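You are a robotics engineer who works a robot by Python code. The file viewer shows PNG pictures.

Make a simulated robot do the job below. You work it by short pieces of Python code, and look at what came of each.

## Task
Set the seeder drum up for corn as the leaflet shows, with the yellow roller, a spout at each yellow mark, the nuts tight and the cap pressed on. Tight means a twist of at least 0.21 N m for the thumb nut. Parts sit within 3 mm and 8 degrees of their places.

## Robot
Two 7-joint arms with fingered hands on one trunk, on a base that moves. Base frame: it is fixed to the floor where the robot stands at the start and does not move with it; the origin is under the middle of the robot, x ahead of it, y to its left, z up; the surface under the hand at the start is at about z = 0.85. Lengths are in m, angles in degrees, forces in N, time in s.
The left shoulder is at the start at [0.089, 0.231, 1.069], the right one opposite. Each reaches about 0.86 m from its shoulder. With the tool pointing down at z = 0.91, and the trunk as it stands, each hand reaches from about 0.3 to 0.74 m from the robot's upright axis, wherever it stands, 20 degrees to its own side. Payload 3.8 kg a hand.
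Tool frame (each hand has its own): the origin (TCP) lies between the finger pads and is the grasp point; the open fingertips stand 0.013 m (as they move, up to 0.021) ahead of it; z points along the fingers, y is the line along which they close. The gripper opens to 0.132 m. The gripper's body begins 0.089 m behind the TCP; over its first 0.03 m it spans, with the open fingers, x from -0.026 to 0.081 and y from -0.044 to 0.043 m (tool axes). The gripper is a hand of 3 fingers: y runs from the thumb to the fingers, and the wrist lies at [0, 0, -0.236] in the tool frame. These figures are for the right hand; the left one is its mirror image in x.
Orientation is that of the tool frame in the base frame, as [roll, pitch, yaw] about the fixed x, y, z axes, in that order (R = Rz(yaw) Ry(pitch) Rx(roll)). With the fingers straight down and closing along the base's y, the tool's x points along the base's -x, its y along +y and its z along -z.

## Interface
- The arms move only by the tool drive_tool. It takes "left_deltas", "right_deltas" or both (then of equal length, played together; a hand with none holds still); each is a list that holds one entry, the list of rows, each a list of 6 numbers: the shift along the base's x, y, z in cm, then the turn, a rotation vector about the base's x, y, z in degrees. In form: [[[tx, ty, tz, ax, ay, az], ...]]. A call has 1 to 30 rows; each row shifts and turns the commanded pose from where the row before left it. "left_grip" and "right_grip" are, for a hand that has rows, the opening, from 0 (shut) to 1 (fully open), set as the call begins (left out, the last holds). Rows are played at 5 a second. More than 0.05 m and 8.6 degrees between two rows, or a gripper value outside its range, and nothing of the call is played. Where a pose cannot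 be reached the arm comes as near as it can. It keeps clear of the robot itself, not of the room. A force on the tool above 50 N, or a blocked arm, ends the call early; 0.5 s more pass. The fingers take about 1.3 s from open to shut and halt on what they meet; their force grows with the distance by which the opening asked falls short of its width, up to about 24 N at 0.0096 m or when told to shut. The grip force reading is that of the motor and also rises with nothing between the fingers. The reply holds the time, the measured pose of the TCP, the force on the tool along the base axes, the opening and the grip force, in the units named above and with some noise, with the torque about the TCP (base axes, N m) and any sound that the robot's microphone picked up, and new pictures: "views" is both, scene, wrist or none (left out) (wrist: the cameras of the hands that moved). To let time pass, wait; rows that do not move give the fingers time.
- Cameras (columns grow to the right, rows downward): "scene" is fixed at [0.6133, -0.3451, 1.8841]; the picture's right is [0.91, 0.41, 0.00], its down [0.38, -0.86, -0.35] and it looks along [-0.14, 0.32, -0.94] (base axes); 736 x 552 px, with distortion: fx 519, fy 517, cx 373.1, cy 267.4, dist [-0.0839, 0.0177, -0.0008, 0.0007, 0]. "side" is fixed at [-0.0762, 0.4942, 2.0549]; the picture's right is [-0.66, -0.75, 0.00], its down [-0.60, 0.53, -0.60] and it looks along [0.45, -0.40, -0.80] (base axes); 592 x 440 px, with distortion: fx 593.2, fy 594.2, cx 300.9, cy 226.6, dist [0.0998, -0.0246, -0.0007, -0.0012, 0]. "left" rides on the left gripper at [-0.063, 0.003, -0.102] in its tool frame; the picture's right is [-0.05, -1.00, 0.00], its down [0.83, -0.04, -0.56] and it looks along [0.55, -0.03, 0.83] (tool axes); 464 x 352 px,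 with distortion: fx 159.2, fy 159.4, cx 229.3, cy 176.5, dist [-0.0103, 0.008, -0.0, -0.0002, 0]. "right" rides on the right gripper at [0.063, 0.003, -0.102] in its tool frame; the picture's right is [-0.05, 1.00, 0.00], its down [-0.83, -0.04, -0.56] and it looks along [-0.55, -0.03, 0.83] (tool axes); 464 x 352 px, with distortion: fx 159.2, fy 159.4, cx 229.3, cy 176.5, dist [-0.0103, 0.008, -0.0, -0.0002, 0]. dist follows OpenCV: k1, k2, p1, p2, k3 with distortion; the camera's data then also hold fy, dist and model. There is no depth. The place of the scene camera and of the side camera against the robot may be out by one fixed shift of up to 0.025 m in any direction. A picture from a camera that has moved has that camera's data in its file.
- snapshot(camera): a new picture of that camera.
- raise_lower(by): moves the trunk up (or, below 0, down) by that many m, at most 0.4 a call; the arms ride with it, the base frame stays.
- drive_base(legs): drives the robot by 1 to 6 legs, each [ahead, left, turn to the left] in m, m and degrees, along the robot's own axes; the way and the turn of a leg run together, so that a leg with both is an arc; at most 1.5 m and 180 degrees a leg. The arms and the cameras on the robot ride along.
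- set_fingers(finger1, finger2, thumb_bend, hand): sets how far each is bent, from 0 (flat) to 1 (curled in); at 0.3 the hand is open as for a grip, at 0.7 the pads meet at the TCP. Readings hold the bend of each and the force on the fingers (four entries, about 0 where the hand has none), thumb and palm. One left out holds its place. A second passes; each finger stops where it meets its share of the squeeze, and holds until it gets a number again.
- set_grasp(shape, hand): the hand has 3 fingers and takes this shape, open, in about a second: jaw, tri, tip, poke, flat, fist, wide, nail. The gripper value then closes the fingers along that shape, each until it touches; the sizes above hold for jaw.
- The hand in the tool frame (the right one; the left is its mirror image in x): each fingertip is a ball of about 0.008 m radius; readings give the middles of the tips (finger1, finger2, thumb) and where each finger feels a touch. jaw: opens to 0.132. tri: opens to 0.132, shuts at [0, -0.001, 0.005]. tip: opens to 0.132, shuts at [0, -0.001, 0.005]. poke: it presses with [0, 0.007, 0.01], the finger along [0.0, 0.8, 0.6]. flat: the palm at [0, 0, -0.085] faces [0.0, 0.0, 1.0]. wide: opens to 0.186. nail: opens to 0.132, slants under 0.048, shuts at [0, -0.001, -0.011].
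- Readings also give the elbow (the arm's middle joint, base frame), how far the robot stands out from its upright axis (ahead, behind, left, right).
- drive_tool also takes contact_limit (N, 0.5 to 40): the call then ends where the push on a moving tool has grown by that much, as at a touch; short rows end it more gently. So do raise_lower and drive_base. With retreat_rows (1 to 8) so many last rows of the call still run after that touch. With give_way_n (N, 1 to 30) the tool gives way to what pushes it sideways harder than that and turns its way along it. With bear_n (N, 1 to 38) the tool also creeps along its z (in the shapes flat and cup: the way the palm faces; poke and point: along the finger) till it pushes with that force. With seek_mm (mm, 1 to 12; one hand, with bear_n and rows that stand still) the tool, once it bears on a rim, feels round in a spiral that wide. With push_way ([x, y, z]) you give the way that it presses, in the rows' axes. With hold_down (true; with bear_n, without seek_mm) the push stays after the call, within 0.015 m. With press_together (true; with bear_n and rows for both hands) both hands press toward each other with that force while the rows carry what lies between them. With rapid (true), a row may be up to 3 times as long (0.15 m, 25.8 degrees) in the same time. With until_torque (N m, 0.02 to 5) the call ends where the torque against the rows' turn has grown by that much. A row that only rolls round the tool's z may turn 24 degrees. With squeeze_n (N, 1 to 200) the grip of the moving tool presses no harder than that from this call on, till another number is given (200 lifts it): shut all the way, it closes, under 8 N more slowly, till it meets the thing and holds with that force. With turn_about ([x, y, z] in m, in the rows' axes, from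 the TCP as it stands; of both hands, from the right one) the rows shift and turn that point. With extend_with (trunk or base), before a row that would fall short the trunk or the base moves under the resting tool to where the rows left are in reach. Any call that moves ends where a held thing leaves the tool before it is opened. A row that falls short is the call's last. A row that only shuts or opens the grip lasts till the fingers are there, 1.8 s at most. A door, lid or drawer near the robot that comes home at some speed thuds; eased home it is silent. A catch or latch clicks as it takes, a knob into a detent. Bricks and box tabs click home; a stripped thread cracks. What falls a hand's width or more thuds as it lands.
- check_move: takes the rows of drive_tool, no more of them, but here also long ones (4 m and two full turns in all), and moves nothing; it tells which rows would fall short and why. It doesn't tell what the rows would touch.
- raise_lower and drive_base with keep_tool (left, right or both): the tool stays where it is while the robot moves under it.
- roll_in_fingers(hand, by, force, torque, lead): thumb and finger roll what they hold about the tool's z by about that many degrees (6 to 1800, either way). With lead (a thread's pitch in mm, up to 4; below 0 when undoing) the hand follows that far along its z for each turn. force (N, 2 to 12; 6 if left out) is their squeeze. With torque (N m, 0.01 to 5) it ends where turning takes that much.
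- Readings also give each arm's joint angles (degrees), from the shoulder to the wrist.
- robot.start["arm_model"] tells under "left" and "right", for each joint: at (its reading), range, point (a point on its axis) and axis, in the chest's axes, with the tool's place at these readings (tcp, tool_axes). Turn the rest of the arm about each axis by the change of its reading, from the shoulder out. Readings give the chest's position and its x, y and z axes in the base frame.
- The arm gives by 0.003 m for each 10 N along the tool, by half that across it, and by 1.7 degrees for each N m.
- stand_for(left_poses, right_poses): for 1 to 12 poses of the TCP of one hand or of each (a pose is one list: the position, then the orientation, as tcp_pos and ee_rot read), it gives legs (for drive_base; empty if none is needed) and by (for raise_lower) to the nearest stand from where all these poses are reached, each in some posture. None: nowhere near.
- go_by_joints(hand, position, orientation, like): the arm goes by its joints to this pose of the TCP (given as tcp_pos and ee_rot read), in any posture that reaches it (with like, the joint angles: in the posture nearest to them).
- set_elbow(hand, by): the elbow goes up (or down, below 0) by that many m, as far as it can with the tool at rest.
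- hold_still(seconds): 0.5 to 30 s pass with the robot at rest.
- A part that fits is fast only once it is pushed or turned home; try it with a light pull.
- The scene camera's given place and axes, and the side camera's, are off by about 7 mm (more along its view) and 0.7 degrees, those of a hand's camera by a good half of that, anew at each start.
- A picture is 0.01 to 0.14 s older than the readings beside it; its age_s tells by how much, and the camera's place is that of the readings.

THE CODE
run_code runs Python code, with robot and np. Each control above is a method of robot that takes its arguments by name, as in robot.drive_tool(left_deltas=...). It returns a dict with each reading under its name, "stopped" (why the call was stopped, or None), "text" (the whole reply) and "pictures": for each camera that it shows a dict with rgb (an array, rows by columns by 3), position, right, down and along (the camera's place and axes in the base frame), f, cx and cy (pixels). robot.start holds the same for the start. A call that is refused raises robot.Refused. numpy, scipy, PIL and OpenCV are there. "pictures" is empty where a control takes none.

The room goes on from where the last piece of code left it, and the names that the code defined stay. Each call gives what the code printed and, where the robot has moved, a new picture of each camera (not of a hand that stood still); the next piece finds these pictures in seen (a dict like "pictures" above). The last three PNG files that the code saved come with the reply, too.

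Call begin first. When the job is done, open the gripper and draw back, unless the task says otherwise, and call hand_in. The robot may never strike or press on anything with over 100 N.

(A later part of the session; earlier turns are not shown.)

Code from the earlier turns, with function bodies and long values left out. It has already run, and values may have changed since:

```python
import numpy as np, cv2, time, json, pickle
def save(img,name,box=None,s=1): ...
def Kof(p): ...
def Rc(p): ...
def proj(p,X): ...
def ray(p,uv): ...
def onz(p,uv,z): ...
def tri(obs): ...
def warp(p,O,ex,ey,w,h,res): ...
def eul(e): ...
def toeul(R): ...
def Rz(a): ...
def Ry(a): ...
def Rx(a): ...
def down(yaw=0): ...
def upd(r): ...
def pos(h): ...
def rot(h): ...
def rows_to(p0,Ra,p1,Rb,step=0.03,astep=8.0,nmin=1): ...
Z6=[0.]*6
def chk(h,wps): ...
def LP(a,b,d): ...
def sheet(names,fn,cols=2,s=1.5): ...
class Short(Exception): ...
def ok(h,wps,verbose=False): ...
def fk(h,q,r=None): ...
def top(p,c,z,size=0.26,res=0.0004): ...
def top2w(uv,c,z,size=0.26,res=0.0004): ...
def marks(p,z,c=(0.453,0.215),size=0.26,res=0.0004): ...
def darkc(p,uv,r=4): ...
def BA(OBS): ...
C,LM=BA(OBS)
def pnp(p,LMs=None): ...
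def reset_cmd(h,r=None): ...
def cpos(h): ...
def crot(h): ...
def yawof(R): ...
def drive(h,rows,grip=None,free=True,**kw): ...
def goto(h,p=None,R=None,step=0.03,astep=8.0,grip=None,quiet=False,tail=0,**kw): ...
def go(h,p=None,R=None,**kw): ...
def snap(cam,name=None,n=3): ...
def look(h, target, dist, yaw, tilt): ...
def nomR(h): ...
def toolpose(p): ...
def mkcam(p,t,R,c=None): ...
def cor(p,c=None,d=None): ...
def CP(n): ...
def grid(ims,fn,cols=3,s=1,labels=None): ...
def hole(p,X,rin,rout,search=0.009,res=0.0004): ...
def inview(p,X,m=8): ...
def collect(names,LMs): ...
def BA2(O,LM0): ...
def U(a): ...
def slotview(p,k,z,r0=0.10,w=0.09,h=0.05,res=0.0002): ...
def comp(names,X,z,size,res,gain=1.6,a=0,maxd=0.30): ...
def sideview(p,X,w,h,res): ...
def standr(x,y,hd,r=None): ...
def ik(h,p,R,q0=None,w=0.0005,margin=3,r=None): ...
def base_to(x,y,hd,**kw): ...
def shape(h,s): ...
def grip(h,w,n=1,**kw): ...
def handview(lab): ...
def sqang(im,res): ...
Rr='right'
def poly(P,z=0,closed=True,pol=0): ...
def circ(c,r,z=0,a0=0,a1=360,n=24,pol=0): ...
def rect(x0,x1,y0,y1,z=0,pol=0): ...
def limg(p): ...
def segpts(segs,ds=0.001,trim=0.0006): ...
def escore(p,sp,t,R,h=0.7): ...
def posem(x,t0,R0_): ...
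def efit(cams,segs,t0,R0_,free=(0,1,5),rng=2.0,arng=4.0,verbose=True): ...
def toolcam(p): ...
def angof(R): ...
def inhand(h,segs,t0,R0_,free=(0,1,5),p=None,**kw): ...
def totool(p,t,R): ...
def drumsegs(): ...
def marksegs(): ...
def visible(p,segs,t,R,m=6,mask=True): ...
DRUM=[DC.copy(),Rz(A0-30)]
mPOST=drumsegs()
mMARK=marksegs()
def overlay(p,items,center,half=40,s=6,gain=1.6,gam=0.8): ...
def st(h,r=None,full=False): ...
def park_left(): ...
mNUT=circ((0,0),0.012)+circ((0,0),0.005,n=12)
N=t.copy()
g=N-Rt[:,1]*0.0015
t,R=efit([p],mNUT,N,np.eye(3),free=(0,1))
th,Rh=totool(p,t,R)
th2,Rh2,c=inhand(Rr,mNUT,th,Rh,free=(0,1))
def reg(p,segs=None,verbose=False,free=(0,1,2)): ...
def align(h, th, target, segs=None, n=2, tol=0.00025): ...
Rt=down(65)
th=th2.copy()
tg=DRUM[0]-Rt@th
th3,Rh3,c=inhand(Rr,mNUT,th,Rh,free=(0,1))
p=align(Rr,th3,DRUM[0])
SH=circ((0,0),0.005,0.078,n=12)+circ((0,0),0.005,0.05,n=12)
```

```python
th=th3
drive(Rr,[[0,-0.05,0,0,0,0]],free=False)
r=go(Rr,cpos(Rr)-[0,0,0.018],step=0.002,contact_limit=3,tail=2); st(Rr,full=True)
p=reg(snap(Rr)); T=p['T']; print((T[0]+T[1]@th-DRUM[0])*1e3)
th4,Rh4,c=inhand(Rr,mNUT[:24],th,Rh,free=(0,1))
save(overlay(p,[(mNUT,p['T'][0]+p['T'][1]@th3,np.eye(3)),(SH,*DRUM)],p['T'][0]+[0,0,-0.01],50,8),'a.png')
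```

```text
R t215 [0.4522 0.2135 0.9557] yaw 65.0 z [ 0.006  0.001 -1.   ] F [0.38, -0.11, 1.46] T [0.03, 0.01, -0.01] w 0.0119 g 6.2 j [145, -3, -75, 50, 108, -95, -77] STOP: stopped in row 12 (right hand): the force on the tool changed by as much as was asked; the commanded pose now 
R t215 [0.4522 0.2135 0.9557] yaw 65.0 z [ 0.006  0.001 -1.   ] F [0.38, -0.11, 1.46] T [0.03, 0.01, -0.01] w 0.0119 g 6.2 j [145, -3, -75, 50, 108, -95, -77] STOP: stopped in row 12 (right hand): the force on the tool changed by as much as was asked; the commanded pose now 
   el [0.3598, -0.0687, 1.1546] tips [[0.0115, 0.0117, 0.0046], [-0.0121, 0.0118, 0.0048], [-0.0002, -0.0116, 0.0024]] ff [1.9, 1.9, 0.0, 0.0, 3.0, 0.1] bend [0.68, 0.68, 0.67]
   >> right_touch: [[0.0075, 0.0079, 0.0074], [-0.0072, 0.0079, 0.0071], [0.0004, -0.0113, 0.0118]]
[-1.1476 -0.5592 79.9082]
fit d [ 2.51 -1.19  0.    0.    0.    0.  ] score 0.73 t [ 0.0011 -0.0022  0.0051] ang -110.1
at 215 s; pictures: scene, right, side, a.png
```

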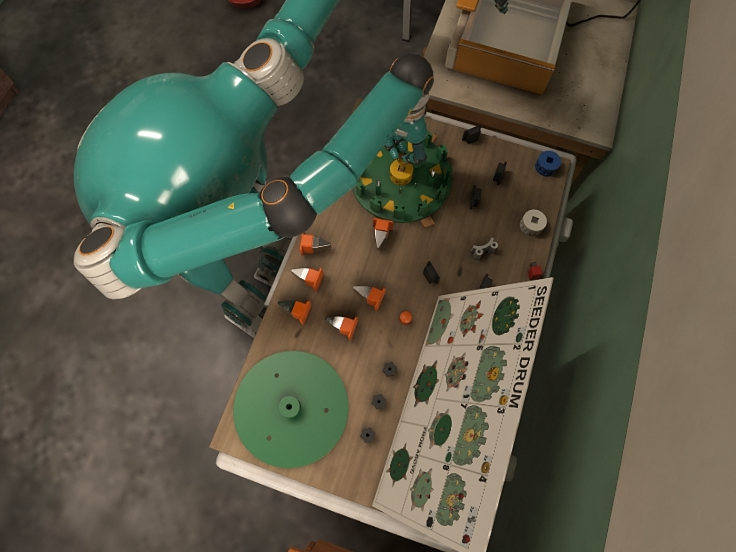

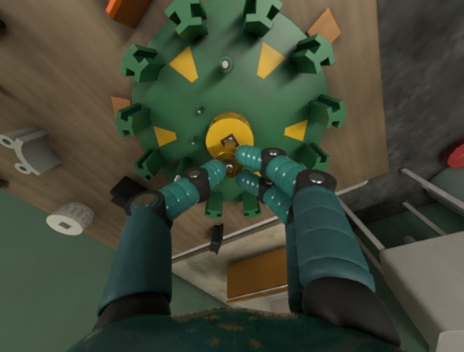

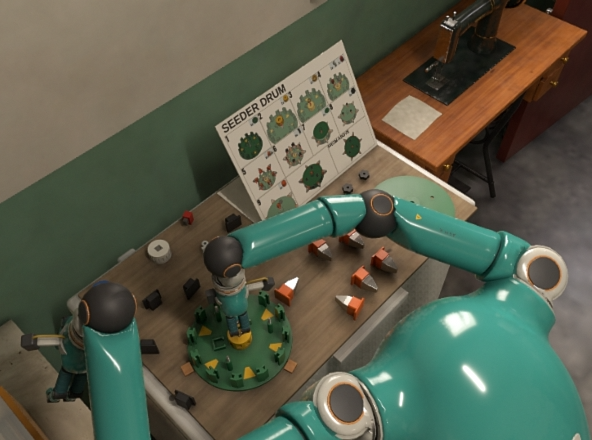

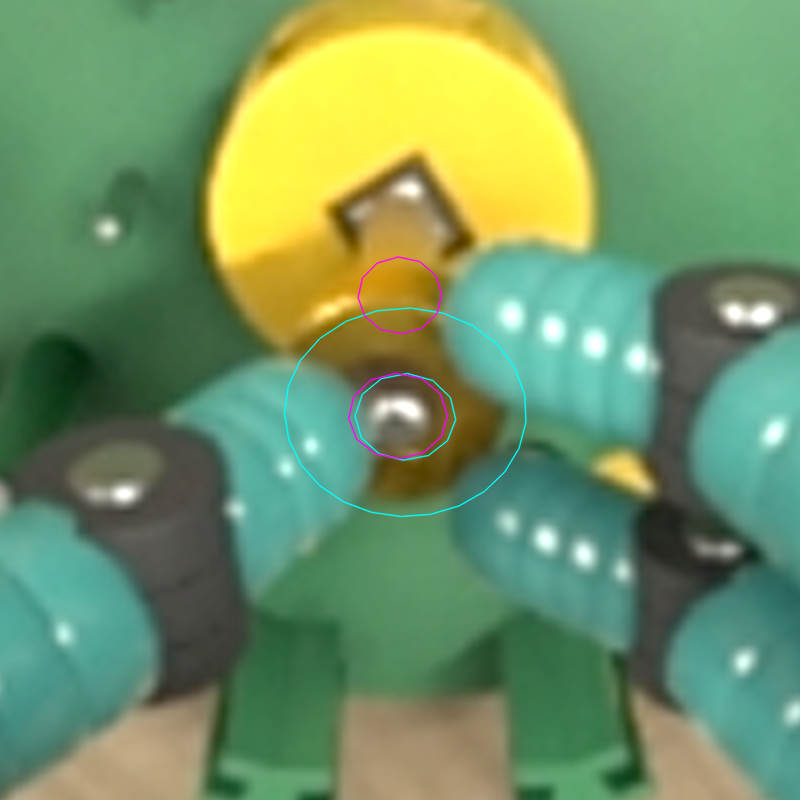

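```python
ps=cor(snap('scene',n=6)); pd=cor(snap('side',n=6)); p=reg(snap(Rr,n=6))
X=np.r_[DRUM[0][:2],0.945]
grid([overlay(p,[],X,30,8,2.2),overlay(ps,[],X,20,12,2.2),overlay(pd,[],X,20,12,2.2),
 overlay(p,[(mNUT,X,np.eye(3))],X,30,8,2.2),overlay(ps,[(mNUT,X,np.eye(3))],X,20,12,2.2),overlay(pd,[(mNUT,X,np.eye(3))],X,20,12,2.2)],'a.png',3)
```

```text
at 215 s; pictures: a.png
```

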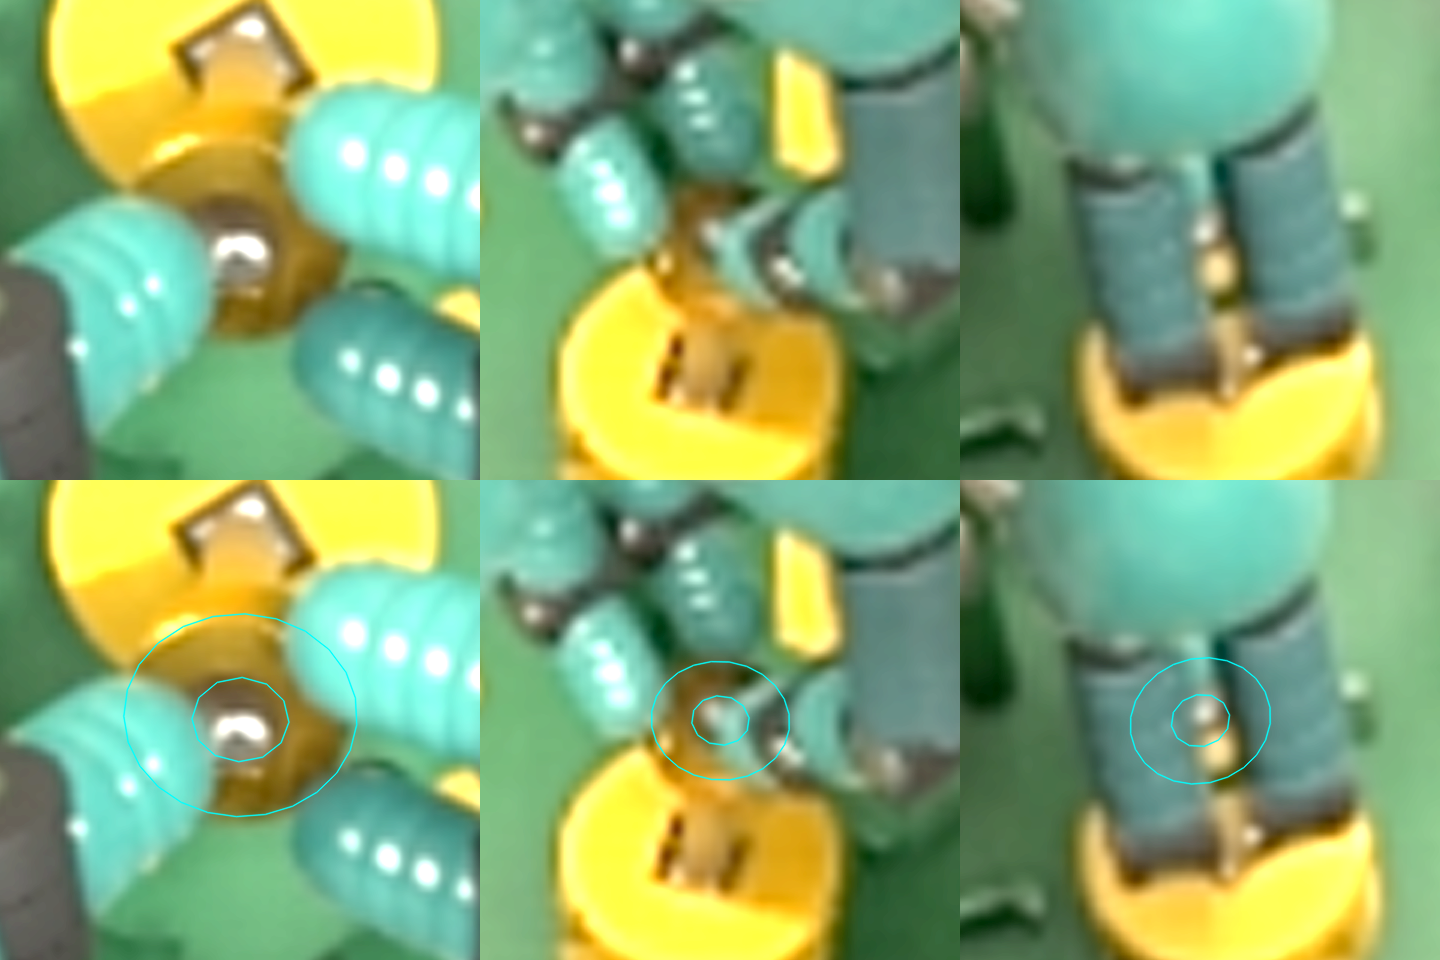

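```python
r=grip(Rr,0.036,n=3); st(Rr,full=True)
r=drive(Rr,[Z6]*3); st(Rr)
ps=cor(snap('scene',n=6)); pd=cor(snap('side',n=6)); p=reg(snap(Rr,n=6))
X=np.r_[DRUM[0][:2],0.93]
grid([overlay(p,[],X,30,8,2.0),overlay(ps,[],X,20,12,2.0),overlay(pd,[],X,20,12,2.0)],'a.png',3)
```

```text
R t216 [0.4543 0.214  0.9531] yaw 65.0 z [ 0.005  0.002 -1.   ] F [-0.35, 0.18, 0.74] T [0.01, 0.02, 0.01] w 0.0366 g 0.0 j [145, -3, -75, 50, 108, -95, -77] 
   el [0.3629, -0.0684, 1.1555] tips [[0.0115, 0.0258, 0.0049], [-0.0122, 0.026, 0.0047], [0.0004, -0.0266, 0.0035]] ff [0.0, 0.0, 0.1, 0.1, 0.0, 0.0] bend [0.59, 0.59, 0.59]
R t217 [0.4543 0.2141 0.9532] yaw 65.0 z [ 0.006  0.001 -1.   ] F [0.14, 0.15, -0.03] T [0.01, 0.02, 0.01] w 0.0368 g 0.0 j [145, -3, -75, 50, 108, -95, -77]
at 217 s; pictures: scene, right, side, a.png
```

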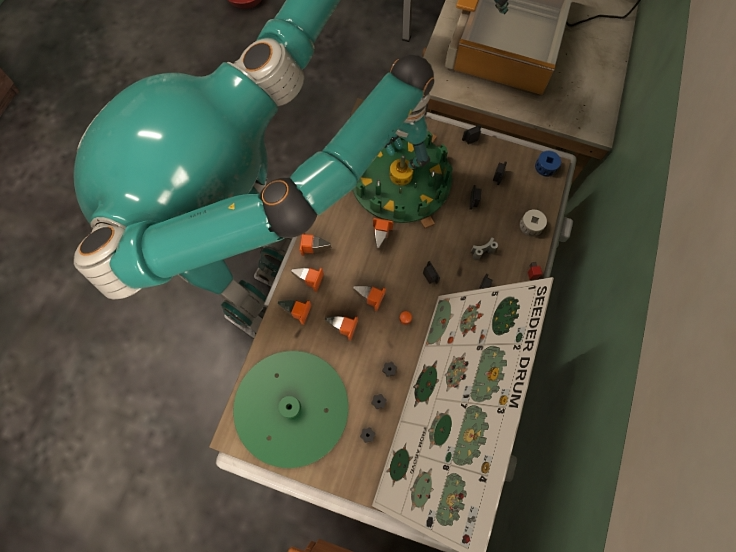

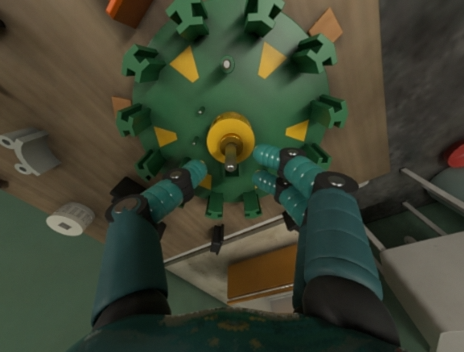

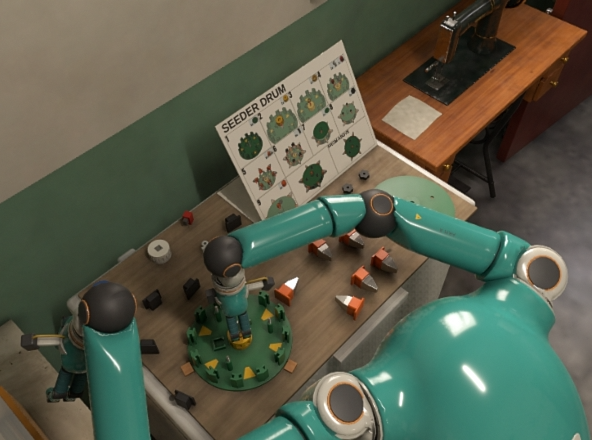

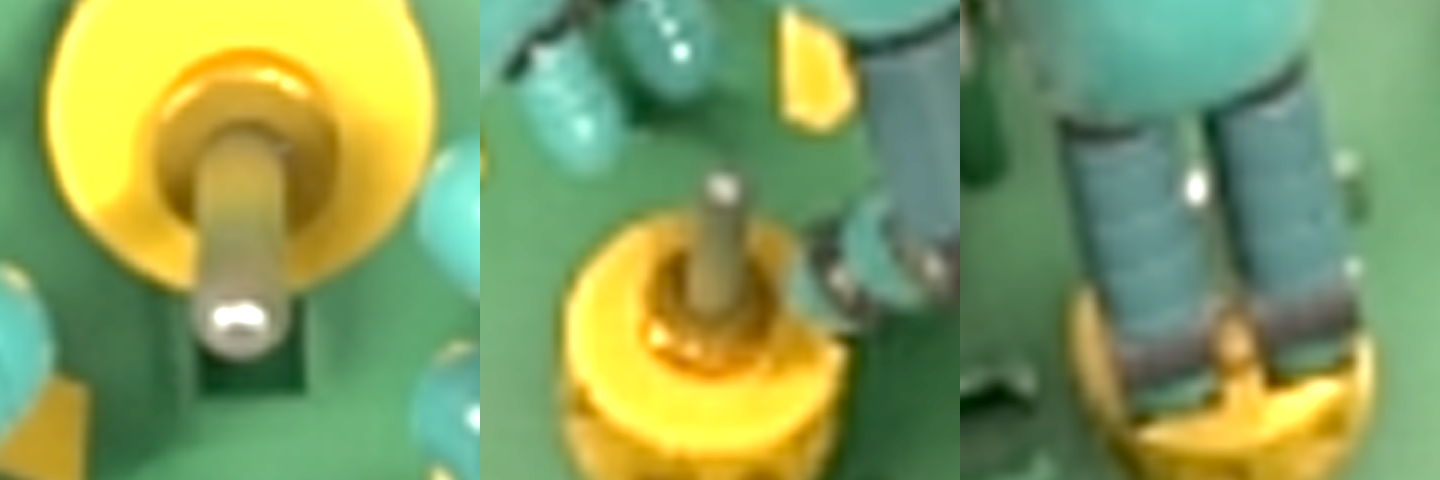

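```python
mN2=circ((0,0),0.012,a0=-150,a1=150)
def zprof(cams,segs,c,zs,R=np.eye(3)):
    sp=segpts(segs)
    S_=np.array([[escore(p,sp,np.r_[c[:2],z],R) for z in zs] for p in cams]); return S_
zs=np.arange(0.898,0.922,0.001)
for cam in (p,ps):
    a=np.degrees(np.arctan2(*(cam['position']-DRUM[0])[[1,0]]))
    print('far arc',zprof([cam],circ((0,0),0.012,a0=a+100,a1=a+150,n=4)+circ((0,0),0.012,a0=a-150,a1=a-100,n=4),DRUM[0],zs).round(2))
    print('near arc',zprof([cam],circ((0,0),0.012,a0=a-50,a1=a+50,n=8),DRUM[0],zs).round(2))
print(zs)
ims=[]
for z in (0.909,0.912,0.915):
    X=np.r_[DRUM[0][:2],z]; it=[(mNUT,X,np.eye(3)),(circ((0,0),0.012,-0.009),X,np.eye(3))]
    ims+=[overlay(p,it,X,20,10,1.4),overlay(ps,it,X,12.5,16,1.4)]
grid(ims[::2]+ims[1::2],'a.png',3)
```

```text
far arc [[0.46 0.46 0.46 0.48 0.53 0.58 0.64 0.73 0.8  0.86 0.89 0.86 0.76 0.64 0.54 0.47 0.4  0.33 0.29 0.27 0.28 0.33 0.39 0.44 0.55]]
near arc [[1.03 1.28 1.42 1.4  1.18 0.93 0.88 0.89 1.09 1.23 1.15 0.86 0.76 0.86 0.99 1.01 0.9  0.73 0.6  0.51 0.43 0.37 0.36 0.38 0.45]]
far arc [[0.8  0.83 0.87 0.9  0.95 1.   1.07 1.16 1.25 1.33 1.38 1.41 1.41 1.36 1.28 1.18 1.06 0.94 0.84 0.77 0.73 0.71 0.71 0.72 0.73]]
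near arc [[1.07 1.3  1.48 1.57 1.55 1.42 1.18 0.9  0.78 0.89 0.95 0.95 0.93 0.88 0.86 0.93 0.97 0.97 0.94 0.89 0.83 0.78 0.72 0.65 0.6 ]]
[0.898 0.899 0.9   0.901 0.902 0.903 0.904 0.905 0.906 0.907 0.908 0.909 0.91  0.911 0.912 0.913 0.914 0.915 0.916 0.917 0.918 0.919 0.92  0.921 0.922]
at 217 s; pictures: a.png
```

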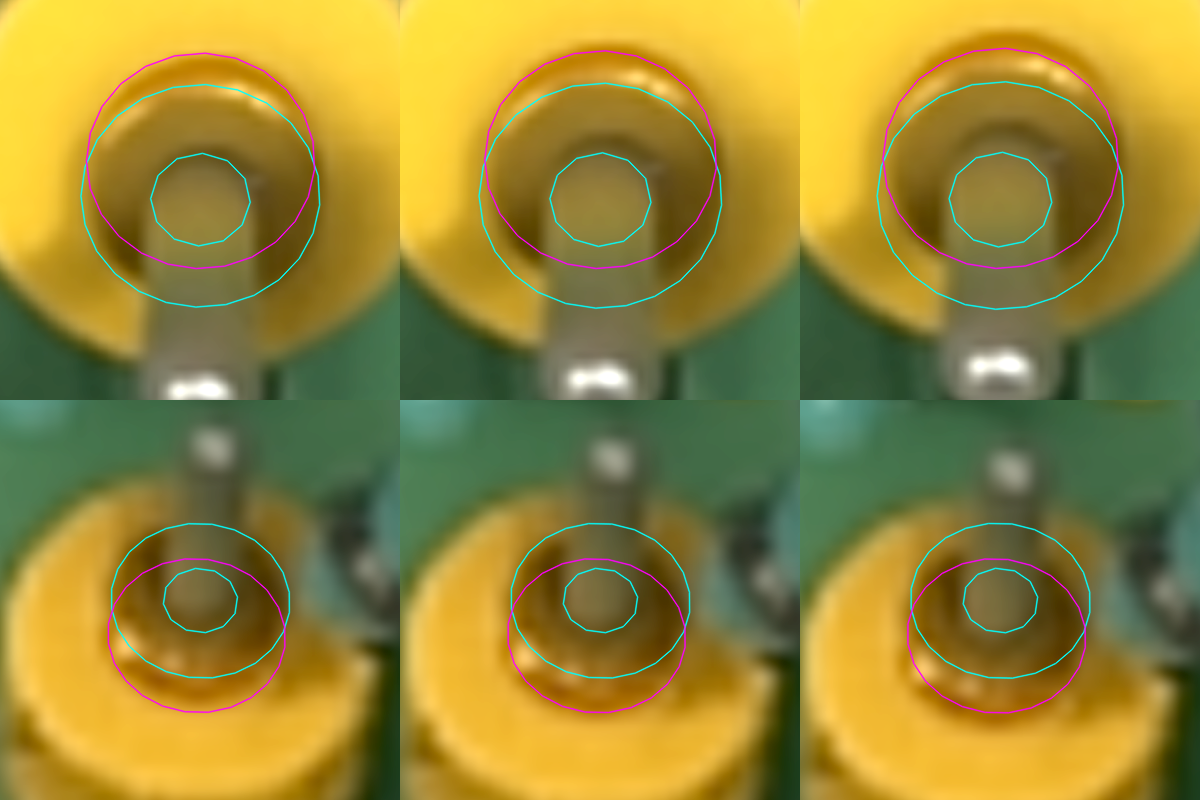

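```python
def drumfit(h,segs=None):
    p=snap(h,n=3); c=cor(p); segs=segs or (mPOST+mMARK)
    t,R=efit([c],visible(c,segs,*DRUM),*DRUM,free=(0,1,2,5),rng=2,arng=3,verbose=False)
    print('drum shift mm',((t-DRUM[0])*1e3).round(1),'turn %.2f'%(angof(R)-angof(DRUM[1]))); return t,R
go(Rr,np.r_[DRUM[0][:2],0.95],down(125),tail=2)
go(Rr,np.r_[DRUM[0][:2],0.922],down(125),step=0.01,tail=2)
p=align(Rr,np.zeros(3),DRUM[0],n=1)
r=go(Rr,np.r_[cpos(Rr)[:2],0.910],step=0.002,contact_limit=3); st(Rr,full=True)
r=drive(Rr,[Z6]*3,grip=0,squeeze_n=10,bear_n=3); st(Rr,full=True)
for i in range(3):
    r=drive(Rr,[[0,0,0,0,0,-5]]*6,until_torque=0.12,bear_n=3); st(Rr)
    if r['stopped']: break
drumfit(Rr)
```

```text
R t219 [0.4548 0.2127 0.9488] yaw 124.9 z [-0.004 -0.001 -1.   ] F [-0.16, -0.31, 0.06] T [0.01, -0.01, 0.01] w 0.0368 g 0.0 j [143, -3, -72, 50, 105, -96, -137] 
R t220 [0.4537 0.215  0.9206] yaw 124.8 z [-0.004 -0.001 -1.   ] F [0.02, 0.14, -0.01] T [-0.05, -0.01, 0.01] w 0.0368 g 0.1 j [140, -3, -73, 52, 103, -94, -136] 
align err mm [-1.37 -0.59] z 0.9195 reg [ 0.9 -0.6 -1.2]
align err mm [0.58 0.11] z 0.9195 reg [ 0.4 -0.5 -0.6]
R t223 [0.4517 0.2136 0.9114] yaw 124.8 z [-0.002  0.    -1.   ] F [0.0, 0.7, 2.8] T [0.02, -0.03, 0.02] w 0.0348 g 0.0 j [139, -3, -73, 54, 102, -93, -134] STOP: stopped in row 6 (right hand): the force on the tool changed by as much as was asked; the commanded pose now l
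R t223 [0.4517 0.2136 0.9114] yaw 124.8 z [-0.002  0.    -1.   ] F [0.0, 0.7, 2.8] T [0.02, -0.03, 0.02] w 0.0348 g 0.0 j [139, -3, -73, 54, 102, -93, -134] STOP: stopped in row 6 (right hand): the force on the tool changed by as much as was asked; the commanded pose now l
   el [0.3729, -0.077, 1.1236] tips [[0.0114, 0.0269, 0.0057], [-0.0122, 0.026, 0.0047], [0.0004, -0.0266, 0.0035]] ff [0.6, 0.0, 0.0, 0.0, 1.9, 0.0] bend [0.59, 0.59, 0.6]
   >> right_touch: [[0.0096, 0.0224, 0.0116], -, [0.0005, -0.0254, 0.0124]]
R t224 [0.4507 0.2128 0.9129] yaw 124.9 z [-0.002  0.    -1.   ] F [-0.38, -0.56, 3.85] T [0.03, 0.01, -0.01] w 0.0277 g 9.9 j [139, -3, -73, 54, 102, -93, -134] 
   el [0.3729, -0.077, 1.1236] tips [[0.0123, 0.0245, 0.0061], [-0.0122, 0.0224, 0.0045], [0.0003, -0.0228, 0.0044]] ff [5.9, 5.8, 0.0, 0.0, 12.1, 0.1] bend [0.6, 0.61, 0.62]
   >> right_touch: [[0.0069, 0.0222, 0.0133], [-0.0062, 0.0215, 0.0133], [0.003, -0.025, 0.0152]]
R t225 [0.4509 0.2131 0.9133] yaw 119.7 z [ 0.    -0.008 -1.   ] F [0.2, -0.9, 1.0] T [-0.01, -0.03, 0.01] w 0.0271 g 9.7 j [139, -4, -73, 54, 101, -94, -129] STOP: stopped in row 3 (right hand): the torque grew by the amount asked; the commanded pose is now the measured one
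drum shift mm [-0.7 -0.2  0.8] turn 0.03
at 225 s; pictures: scene, right, side
```

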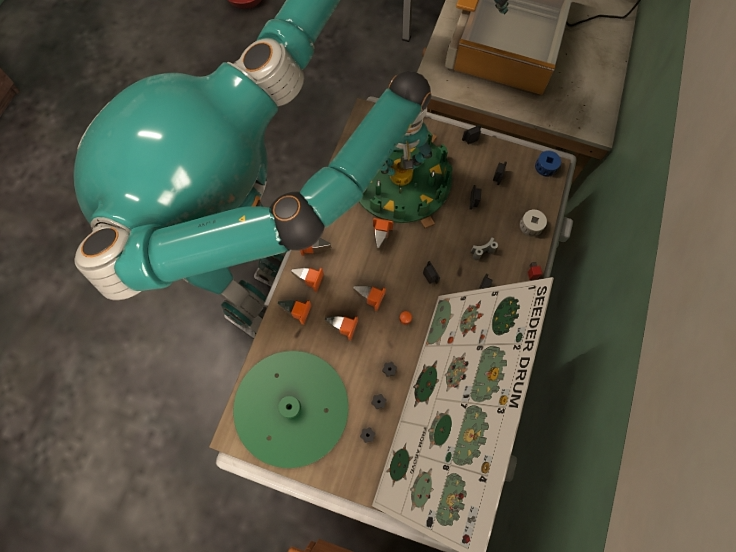

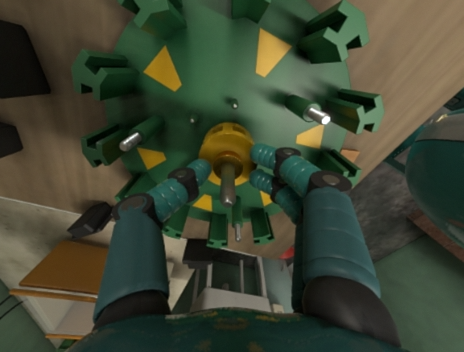

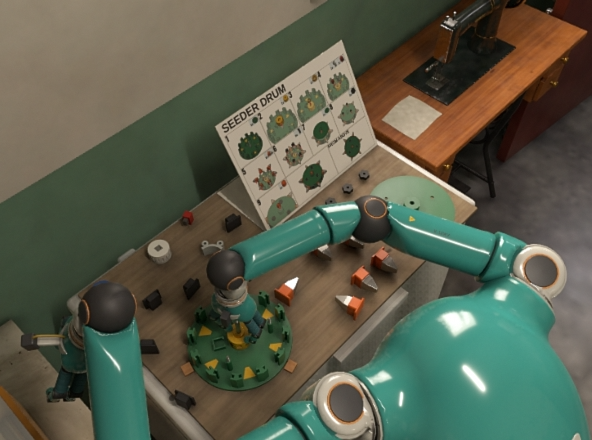

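```python
grip(Rr,0.04)
go(Rr,np.r_[DRUM[0][:2],0.921],down(135),step=0.005,tail=2)
grip(Rr,0.024,n=2); st(Rr,full=True)
p=align(Rr,np.array([0,0.0005,0]),DRUM[0],n=1,tol=0.0006)
r=go(Rr,np.r_[cpos(Rr)[:2],0.911],step=0.0015,contact_limit=2.5); st(Rr,full=True)
r=drive(Rr,[Z6]*3,grip=0,squeeze_n=8,bear_n=3); st(Rr,full=True)
p=reg(snap(Rr)); X=np.r_[DRUM[0][:2],0.909]; save(overlay(p,[(mNUT,X,np.eye(3))],X,45,9,2),'a.png')
```

```text
R t227 [0.4544 0.2151 0.919 ] yaw 134.7 z [-0.004  0.004 -1.   ] F [-0.07, -0.2, -0.03] T [0.0, 0.02, 0.0] w 0.0416 g 0.1 j [139, -4, -71, 52, 100, -95, -145] 
R t229 [0.4543 0.215  0.9189] yaw 134.8 z [-0.002  0.    -1.   ] F [0.02, -0.03, 0.07] T [0.01, -0.03, -0.01] w 0.0228 g 0.0 j [139, -4, -71, 53, 100, -95, -145] 
   el [0.3738, -0.07, 1.1234] tips [[0.0119, 0.0179, 0.0045], [-0.0129, 0.019, 0.0041], [-0.0004, -0.0179, 0.003]] ff [0.0, 0.0, 0.0, 0.0, 0.1, 0.1] bend [0.64, 0.64, 0.63]
align err mm [-0.93 -0.41] z 0.9199 reg [ 0.4 -0.4  0.1]
align err mm [-0.06 -0.08] z 0.9200 reg [ 0.8 -0.5  0.3]
R t231 [0.4531 0.2155 0.9134] yaw 134.8 z [-0.002  0.    -1.   ] F [0.1, 0.1, -0.1] T [-0.01, 0.0, -0.02] w 0.0245 g 0.1 j [138, -4, -71, 53, 100, -95, -144] STOP: stopped in row 7 (right hand): the force on the tool changed by as much as was asked; the commanded pose now l
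R t231 [0.4531 0.2155 0.9134] yaw 134.8 z [-0.002  0.    -1.   ] F [0.1, 0.1, -0.1] T [-0.01, 0.0, -0.02] w 0.0245 g 0.1 j [138, -4, -71, 53, 100, -95, -144] STOP: stopped in row 7 (right hand): the force on the tool changed by as much as was asked; the commanded pose now l
   el [0.3724, -0.0713, 1.1217] tips [[0.012, 0.0208, 0.0047], [-0.0124, 0.02, 0.0056], [-0.0005, -0.021, 0.0028]] ff [0.4, 0.1, 0.1, 0.0, 0.0, 0.1] bend [0.63, 0.63, 0.62]
   >> right_touch: [[0.0132, 0.0199, 0.0135], -, -]
R t233 [0.4533 0.2156 0.9135] yaw 134.8 z [-0.004  0.001 -1.   ] F [0.28, 0.64, 3.13] T [0.02, 0.01, -0.01] w 0.0146 g 8.2 j [138, -4, -71, 53, 100, -95, -144] 
   el [0.3724, -0.0713, 1.1217] tips [[0.0117, 0.014, 0.0049], [-0.0124, 0.0162, 0.005], [-0.0002, -0.0171, 0.0045]] ff [4.4, 4.3, 0.0, 0.0, 8.0, 0.0] bend [0.66, 0.66, 0.65]
   >> right_touch: [[0.0079, 0.0109, 0.0074], [-0.0081, 0.0112, 0.0071], [-0.0004, -0.0111, 0.0059]]
at 233 s; pictures: scene, right, side, a.png
```

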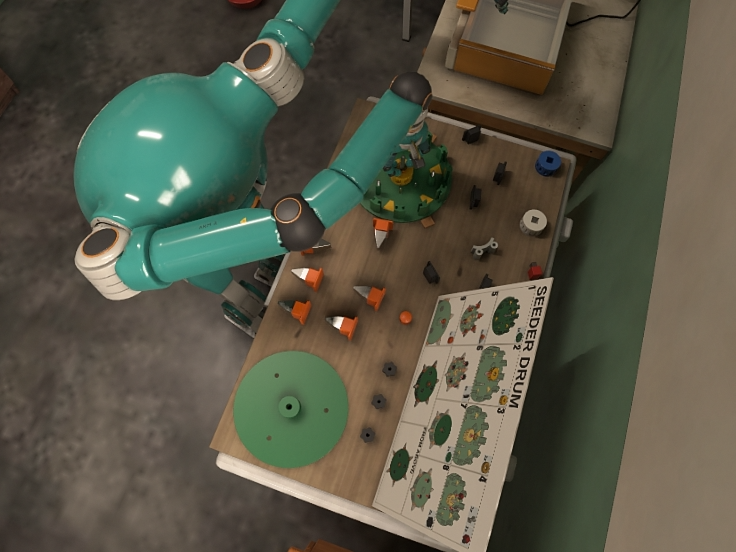

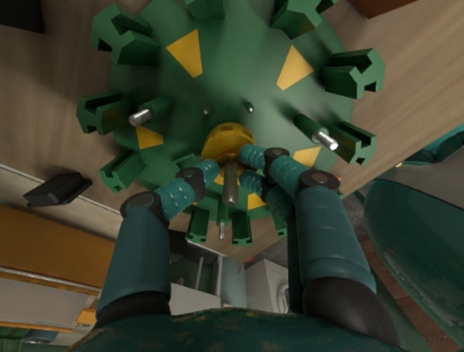

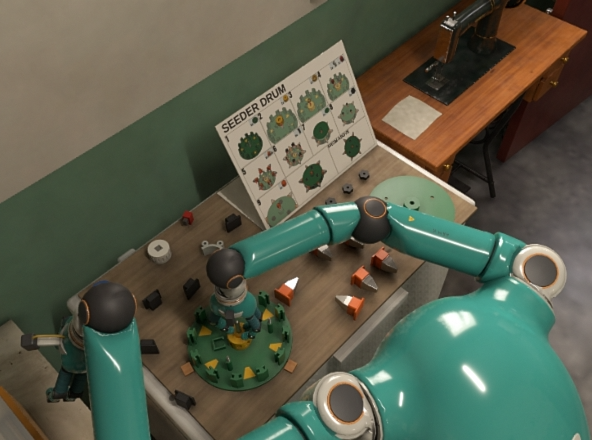

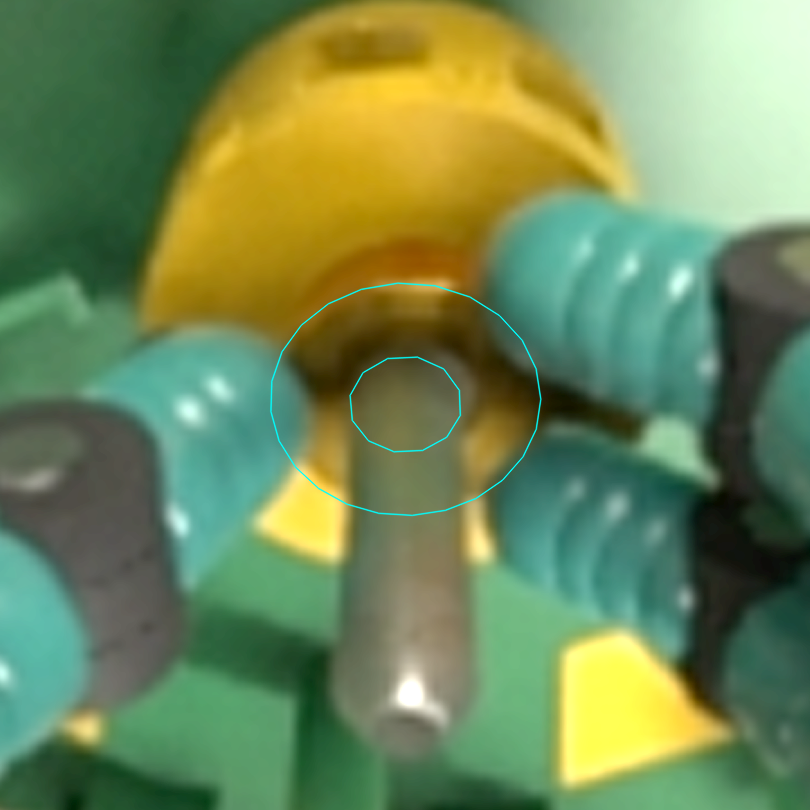

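```python
def tq(h,n=6):
    T=[];F=[]
    for i in range(n):
        r=upd(robot.hold_still(seconds=0.5)); T.append(r[h+'_wrist_torque']); F.append(r.get(h+'_mean force',r[h+'_contact_force']))
    return np.mean(T,0).round(3),np.mean(F,0).round(1)
for i in range(6):
    r=drive(Rr,[[0,0,0,0,0,-5]]*6,until_torque=0.12,bear_n=3); st(Rr)
    if r['stopped']: break
st(Rr,full=True); print(r['text'])
drumfit(Rr)
```

```text
R t235 [0.4531 0.2137 0.9143] yaw 105.0 z [ 0.002  0.004 -1.   ] F [0.4, -0.4, 4.5] T [-0.02, 0.0, 0.01] w 0.0147 g 7.8 j [138, -4, -71, 54, 99, -95, -115] 
R t236 [0.4532 0.2139 0.9144] yaw 74.6 z [ 0.006  0.002 -1.   ] F [0.2, -0.7, 1.8] T [-0.02, 0.01, 0.0] w 0.0146 g 8.4 j [138, -4, -71, 54, 99, -95, -84] 
R t238 [0.4531 0.2137 0.9144] yaw 44.8 z [ 0.009 -0.001 -1.   ] F [1.3, 0.0, 2.8] T [-0.02, -0.01, -0.02] w 0.0146 g 8.0 j [138, -4, -70, 54, 98, -95, -54] 
R t240 [0.4529 0.2135 0.9144] yaw 14.7 z [ 0.006 -0.002 -1.   ] F [0.4, -0.5, 2.1] T [0.02, 0.0, -0.01] w 0.0145 g 8.0 j [138, -4, -70, 54, 98, -96, -24] 
R t241 [0.4533 0.2143 0.914 ] yaw -15.1 z [-0.    -0.007 -1.   ] F [1.4, -2.1, 3.7] T [0.0, -0.04, 0.04] w 0.0144 g 7.9 j [138, -4, -70, 53, 98, -96, 5] 
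R t243 [0.4535 0.2143 0.914 ] yaw -45.0 z [-0.002 -0.005 -1.   ] F [-1.3, -1.7, 3.2] T [0.01, 0.01, 0.03] w 0.0144 g 8.0 j [137, -4, -70, 53, 98, -96, 35] 
R t243 [0.4535 0.2143 0.914 ] yaw -45.0 z [-0.002 -0.005 -1.   ] F [-1.3, -1.7, 3.2] T [0.01, 0.01, 0.03] w 0.0144 g 8.0 j [137, -4, -70, 53, 98, -96, 35] 
   el [0.3726, -0.0701, 1.1163] tips [[0.0122, 0.0134, 0.005], [-0.0113, 0.0137, 0.0052], [-0.0002, -0.0171, 0.0045]] ff [4.6, 5.1, 0.1, 0.0, 9.1, 0.1] bend [0.66, 0.66, 0.65]
   >> right_touch: [[0.008, 0.0095, 0.0067], [-0.0083, 0.0116, 0.0066], [0.0006, -0.0109, 0.0068]]
time_s: 242.8
left_tcp_pos: [0.4979, 0.5202, 1.1207]
left_ee_rot: [-171.3, 31.9, -116.3]
left_contact_force: [-0.6, 0.5, -0.5]
left_wrist_torque: [0.0, 0.02, 0.01]
left_width: 0.0618
left_grip_force: 0.1
left_shape: jaw
left_bend: [0.51, 0.52, 0.51]
left_finger forces: [0.0, 0.1, 0.0, 0.0, 0.0, 0.0]
left_fingertips: [[-0.0128, 0.0395, 0.0047], [0.0124, 0.038, 0.005], [0.0002, -0.0408, 0.0039]]
left_joint angles: [134.9, 120.9, -66.6, 107.6, -98.3, 112.9, -13.8]
left_elbow: [0.1955, 0.5325, 1.1413]
right_tcp_pos: [0.4535, 0.2143, 0.914]
right_ee_rot: [-179.7, 0.1, 135.0]
right_contact_force: [-1.3, -1.7, 3.2]
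right_wrist_torque: [0.01, 0.01, 0.03]
right_width: 0.0144
right_grip_force: 8.0
right_shape: tip
right_bend: [0.66, 0.66, 0.65]
right_finger forces: [4.6, 5.1, 0.1, 0.0, 9.1, 0.1]
right_fingertips: [[0.0122, 0.0134, 0.005], [-0.0113, 0.0137, 0.0052], [-0.0002, -0.0171, 0.0045]]
right_touch: [[0.008, 0.0095, 0.0067], [-0.0083, 0.0116, 0.0066], [0.0006, -0.0109, 0.0068]]
right_joint angles: [137.3, -4.4, -69.5, 52.6, 97.8, -96.3, 35.1]
right_elbow: [0.3726, -0.0701, 1.1163]
right joints allow a turn about the tool's z of: [140.0, -200.0]
trunk travel left (down, up): [-0.35, 0.132]
robot x, y, heading: [0.0401, 0.0007, -7.0]
stands out: [0.446, 0.28, 0.615, 0.317]
chest position: [0.0885, -0.0052, 1.0486]
chest axes: [[0.867, -0.108, -0.4864], [0.1238, 0.9923, 0.0002], [0.4826, -0.0604, 0.8737]]
drum shift mm [0.5 0.5 0.2] turn -0.09
at 243 s; pictures: scene, right, side
```

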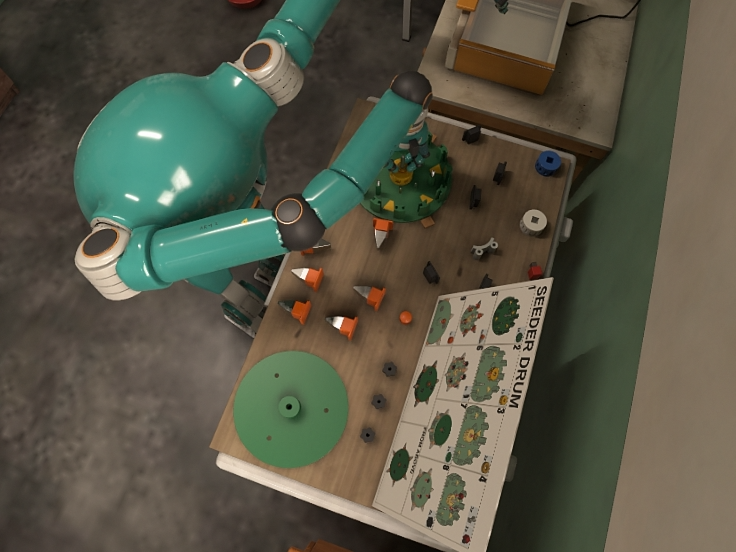

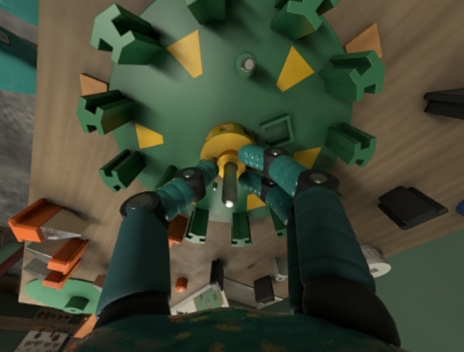

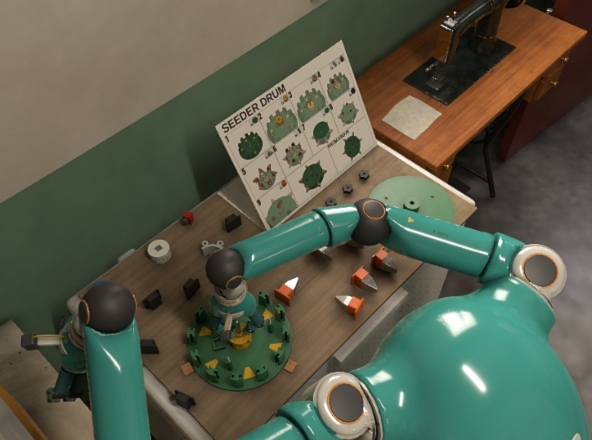

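```python
for i in range(4):
    r=drive(Rr,[[0,0,0,0,0,-5]]*6,until_torque=0.12,bear_n=3); st(Rr)
    if r['stopped']: break
st(Rr,full=True); print(tq(Rr))
drumfit(Rr)
```

```text
R t244 [0.4532 0.2146 0.914 ] yaw -75.1 z [-0.006 -0.005 -1.   ] F [-0.6, -1.7, 2.0] T [-0.02, -0.02, 0.01] w 0.0144 g 7.9 j [137, -4, -69, 53, 98, -96, 65] 
R t246 [0.4523 0.2147 0.9146] yaw -105.1 z [-0.007  0.    -1.   ] F [-1.4, -2.6, 2.5] T [-0.01, -0.02, -0.05] w 0.0146 g 7.8 j [137, -4, -69, 53, 97, -96, 95] 
R t248 [0.452  0.2149 0.9146] yaw -135.0 z [-0.004  0.004 -1.   ] F [-0.4, -0.3, 3.3] T [-0.01, 0.02, 0.04] w 0.0146 g 7.6 j [137, -4, -68, 53, 97, -96, 126] 
R t249 [0.4523 0.2148 0.9146] yaw -165.2 z [-0.008  0.003 -1.   ] F [0.1, 0.8, 3.3] T [0.0, 0.01, 0.02] w 0.0146 g 7.8 j [136, -4, -68, 53, 96, -97, 156] 
R t249 [0.4523 0.2148 0.9146] yaw -165.2 z [-0.008  0.003 -1.   ] F [0.1, 0.8, 3.3] T [0.0, 0.01, 0.02] w 0.0146 g 7.8 j [136, -4, -68, 53, 96, -97, 156] 
   el [0.3768, -0.0703, 1.1115] tips [[0.0122, 0.0134, 0.005], [-0.0113, 0.0137, 0.0052], [-0.0002, -0.0171, 0.0045]] ff [5.7, 5.6, 0.1, 0.0, 7.9, 0.0] bend [0.66, 0.66, 0.65]
   >> right_touch: [[0.0082, 0.0101, 0.0063], [-0.0077, 0.0111, 0.0067], [-0.0003, -0.0115, 0.0057]]
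(array([ 0.007, -0.017,  0.013]), array([ 0. , -0. ,  3.5]))
drum shift mm [-1.   0.3 -0.1] turn -0.30
at 252 s; pictures: scene, right, side
```

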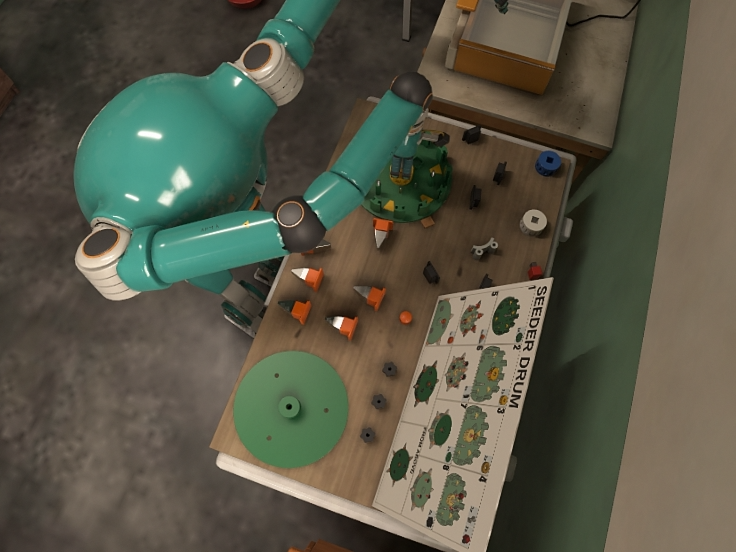

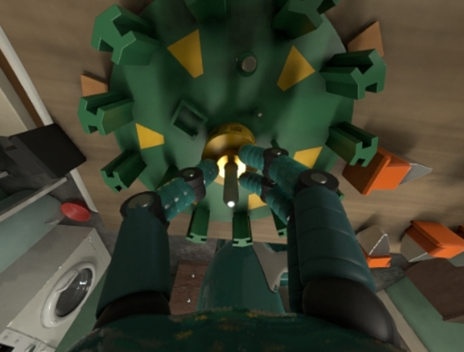

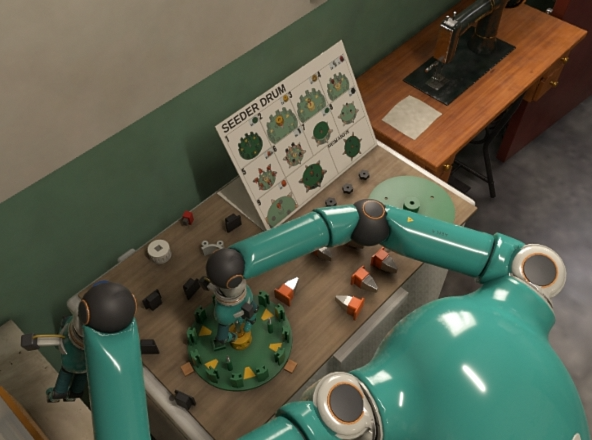

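```python
def spin(h,deg,step=20):
    n=int(np.ceil(abs(deg)/step)); return drive(h,[[0,0,0,0,0,deg/n]]*n,free=False)
def nut_regrip(h=Rr,yaw=135,zup=0.919,sq=8,bear=3,w=0.025):
    grip(h,w); y0=yawof(crot(h))
    go(h,np.r_[DRUM[0][:2],zup],down(y0),step=0.004,quiet=True)
    spin(h,yaw-y0)
    go(h,np.r_[DRUM[0][:2],zup],down(yaw),quiet=True,tail=1)
    go(h,np.r_[DRUM[0][:2],zup-0.008],step=0.0015,contact_limit=2.5,quiet=True)
    r=drive(h,[Z6]*3,grip=0,squeeze_n=sq,bear_n=bear); st(h,full=True)
nut_regrip()
for i in range(10):
    r=drive(Rr,[[0,0,0,0,0,-5]]*6,until_torque=0.12,bear_n=3); st(Rr)
    if r['stopped']: break
st(Rr,full=True); print(tq(Rr))
drumfit(Rr)
```

```text
R t262 [0.4548 0.2139 0.9137] yaw 135.0 z [-0. -0. -1.] F [-0.44, -0.8, 2.55] T [0.04, 0.01, -0.01] w 0.0164 g 7.5 j [134, -6, -63, 53, 90, -100, -145] 
   el [0.3764, -0.0702, 1.0999] tips [[0.0121, 0.0129, 0.0049], [-0.012, 0.0145, 0.0051], [0.0003, -0.0189, 0.0037]] ff [2.8, 3.7, 0.0, 0.0, 7.1, 0.0] bend [0.67, 0.66, 0.64]
   >> right_touch: [[0.0074, 0.0074, 0.0046], [-0.0094, 0.0095, 0.0066], [-0.0014, -0.0137, 0.0074]]
R t263 [0.4543 0.2138 0.9136] yaw 105.2 z [ 0.002  0.006 -1.   ] F [-0.5, -0.9, 3.5] T [0.01, 0.02, 0.02] w 0.016 g 7.9 j [133, -6, -62, 54, 89, -100, -114] 
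R t265 [0.453  0.2131 0.9148] yaw 75.2 z [-0.001  0.002 -1.   ] F [-1.5, -0.6, 3.3] T [-0.02, 0.0, 0.03] w 0.016 g 8.3 j [132, -6, -61, 54, 88, -101, -84] 
R t266 [0.4525 0.2134 0.9149] yaw 45.3 z [ 0.002  0.    -1.   ] F [-2.8, -1.9, 2.3] T [-0.03, -0.02, 0.03] w 0.0162 g 8.0 j [132, -6, -60, 53, 86, -102, -55] 
R t268 [0.4533 0.2142 0.9148] yaw 14.9 z [-0.    -0.006 -1.   ] F [-1.5, -0.6, 2.9] T [-0.06, -0.01, -0.01] w 0.0163 g 8.3 j [131, -7, -59, 53, 85, -103, -24] 
R t270 [0.452  0.2141 0.9138] yaw -15.1 z [ 0.  0. -1.] F [-2.0, 0.0, 2.2] T [-0.01, 0.02, 0.03] w 0.0174 g 8.0 j [130, -7, -57, 53, 83, -104, 6] 
R t271 [0.4525 0.2143 0.9136] yaw -44.7 z [-0.004  0.001 -1.   ] F [-2.2, 2.2, 4.4] T [0.02, 0.01, 0.06] w 0.0175 g 8.0 j [130, -8, -56, 53, 81, -104, 35] 
R t273 [0.4527 0.2155 0.9136] yaw -74.9 z [ 0.001  0.002 -1.   ] F [-0.6, 2.4, 2.3] T [0.02, -0.03, -0.03] w 0.0175 g 8.1 j [129, -8, -54, 53, 79, -106, 65] 
R t274 [0.4544 0.2144 0.9147] yaw -104.9 z [ 0.002 -0.004 -1.   ] F [-1.3, -0.2, 3.7] T [0.04, 0.01, 0.01] w 0.0175 g 7.7 j [128, -9, -52, 52, 76, -107, 94] 
R t276 [0.4544 0.2129 0.9148] yaw -135.4 z [ 0.005 -0.    -1.   ] F [-0.5, 0.4, 2.4] T [0.02, 0.0, 0.02] w 0.0175 g 8.2 j [126, -10, -49, 53, 74, -108, 124] 
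R t278 [0.4542 0.2131 0.9148] yaw -165.1 z [ 0. -0. -1.] F [0.8, 0.1, 2.7] T [-0.02, -0.01, 0.01] w 0.0175 g 7.8 j [125, -11, -47, 53, 70, -110, 154] 
R t278 [0.4542 0.2131 0.9148] yaw -165.1 z [ 0. -0. -1.] F [0.8, 0.1, 2.7] T [-0.02, -0.01, 0.01] w 0.0175 g 7.8 j [125, -11, -47, 53, 70, -110, 154] 
   el [0.3688, -0.0556, 1.0554] tips [[0.0126, 0.0127, 0.005], [-0.0116, 0.0133, 0.0051], [0.0002, -0.0189, 0.0027]] ff [5.1, 4.8, 0.0, 0.1, 7.1, 0.0] bend [0.68, 0.67, 0.63]
   >> right_touch: [[0.0083, 0.0081, 0.0084], [-0.0089, 0.0094, 0.0052], [-0.0009, -0.0128, 0.0049]]
(array([-0.007, -0.035,  0.015]), array([0.2, 0.2, 3.6]))
drum shift mm [-0.9 -0.2  1. ] turn -0.19
at 281 s; pictures: scene, side
```

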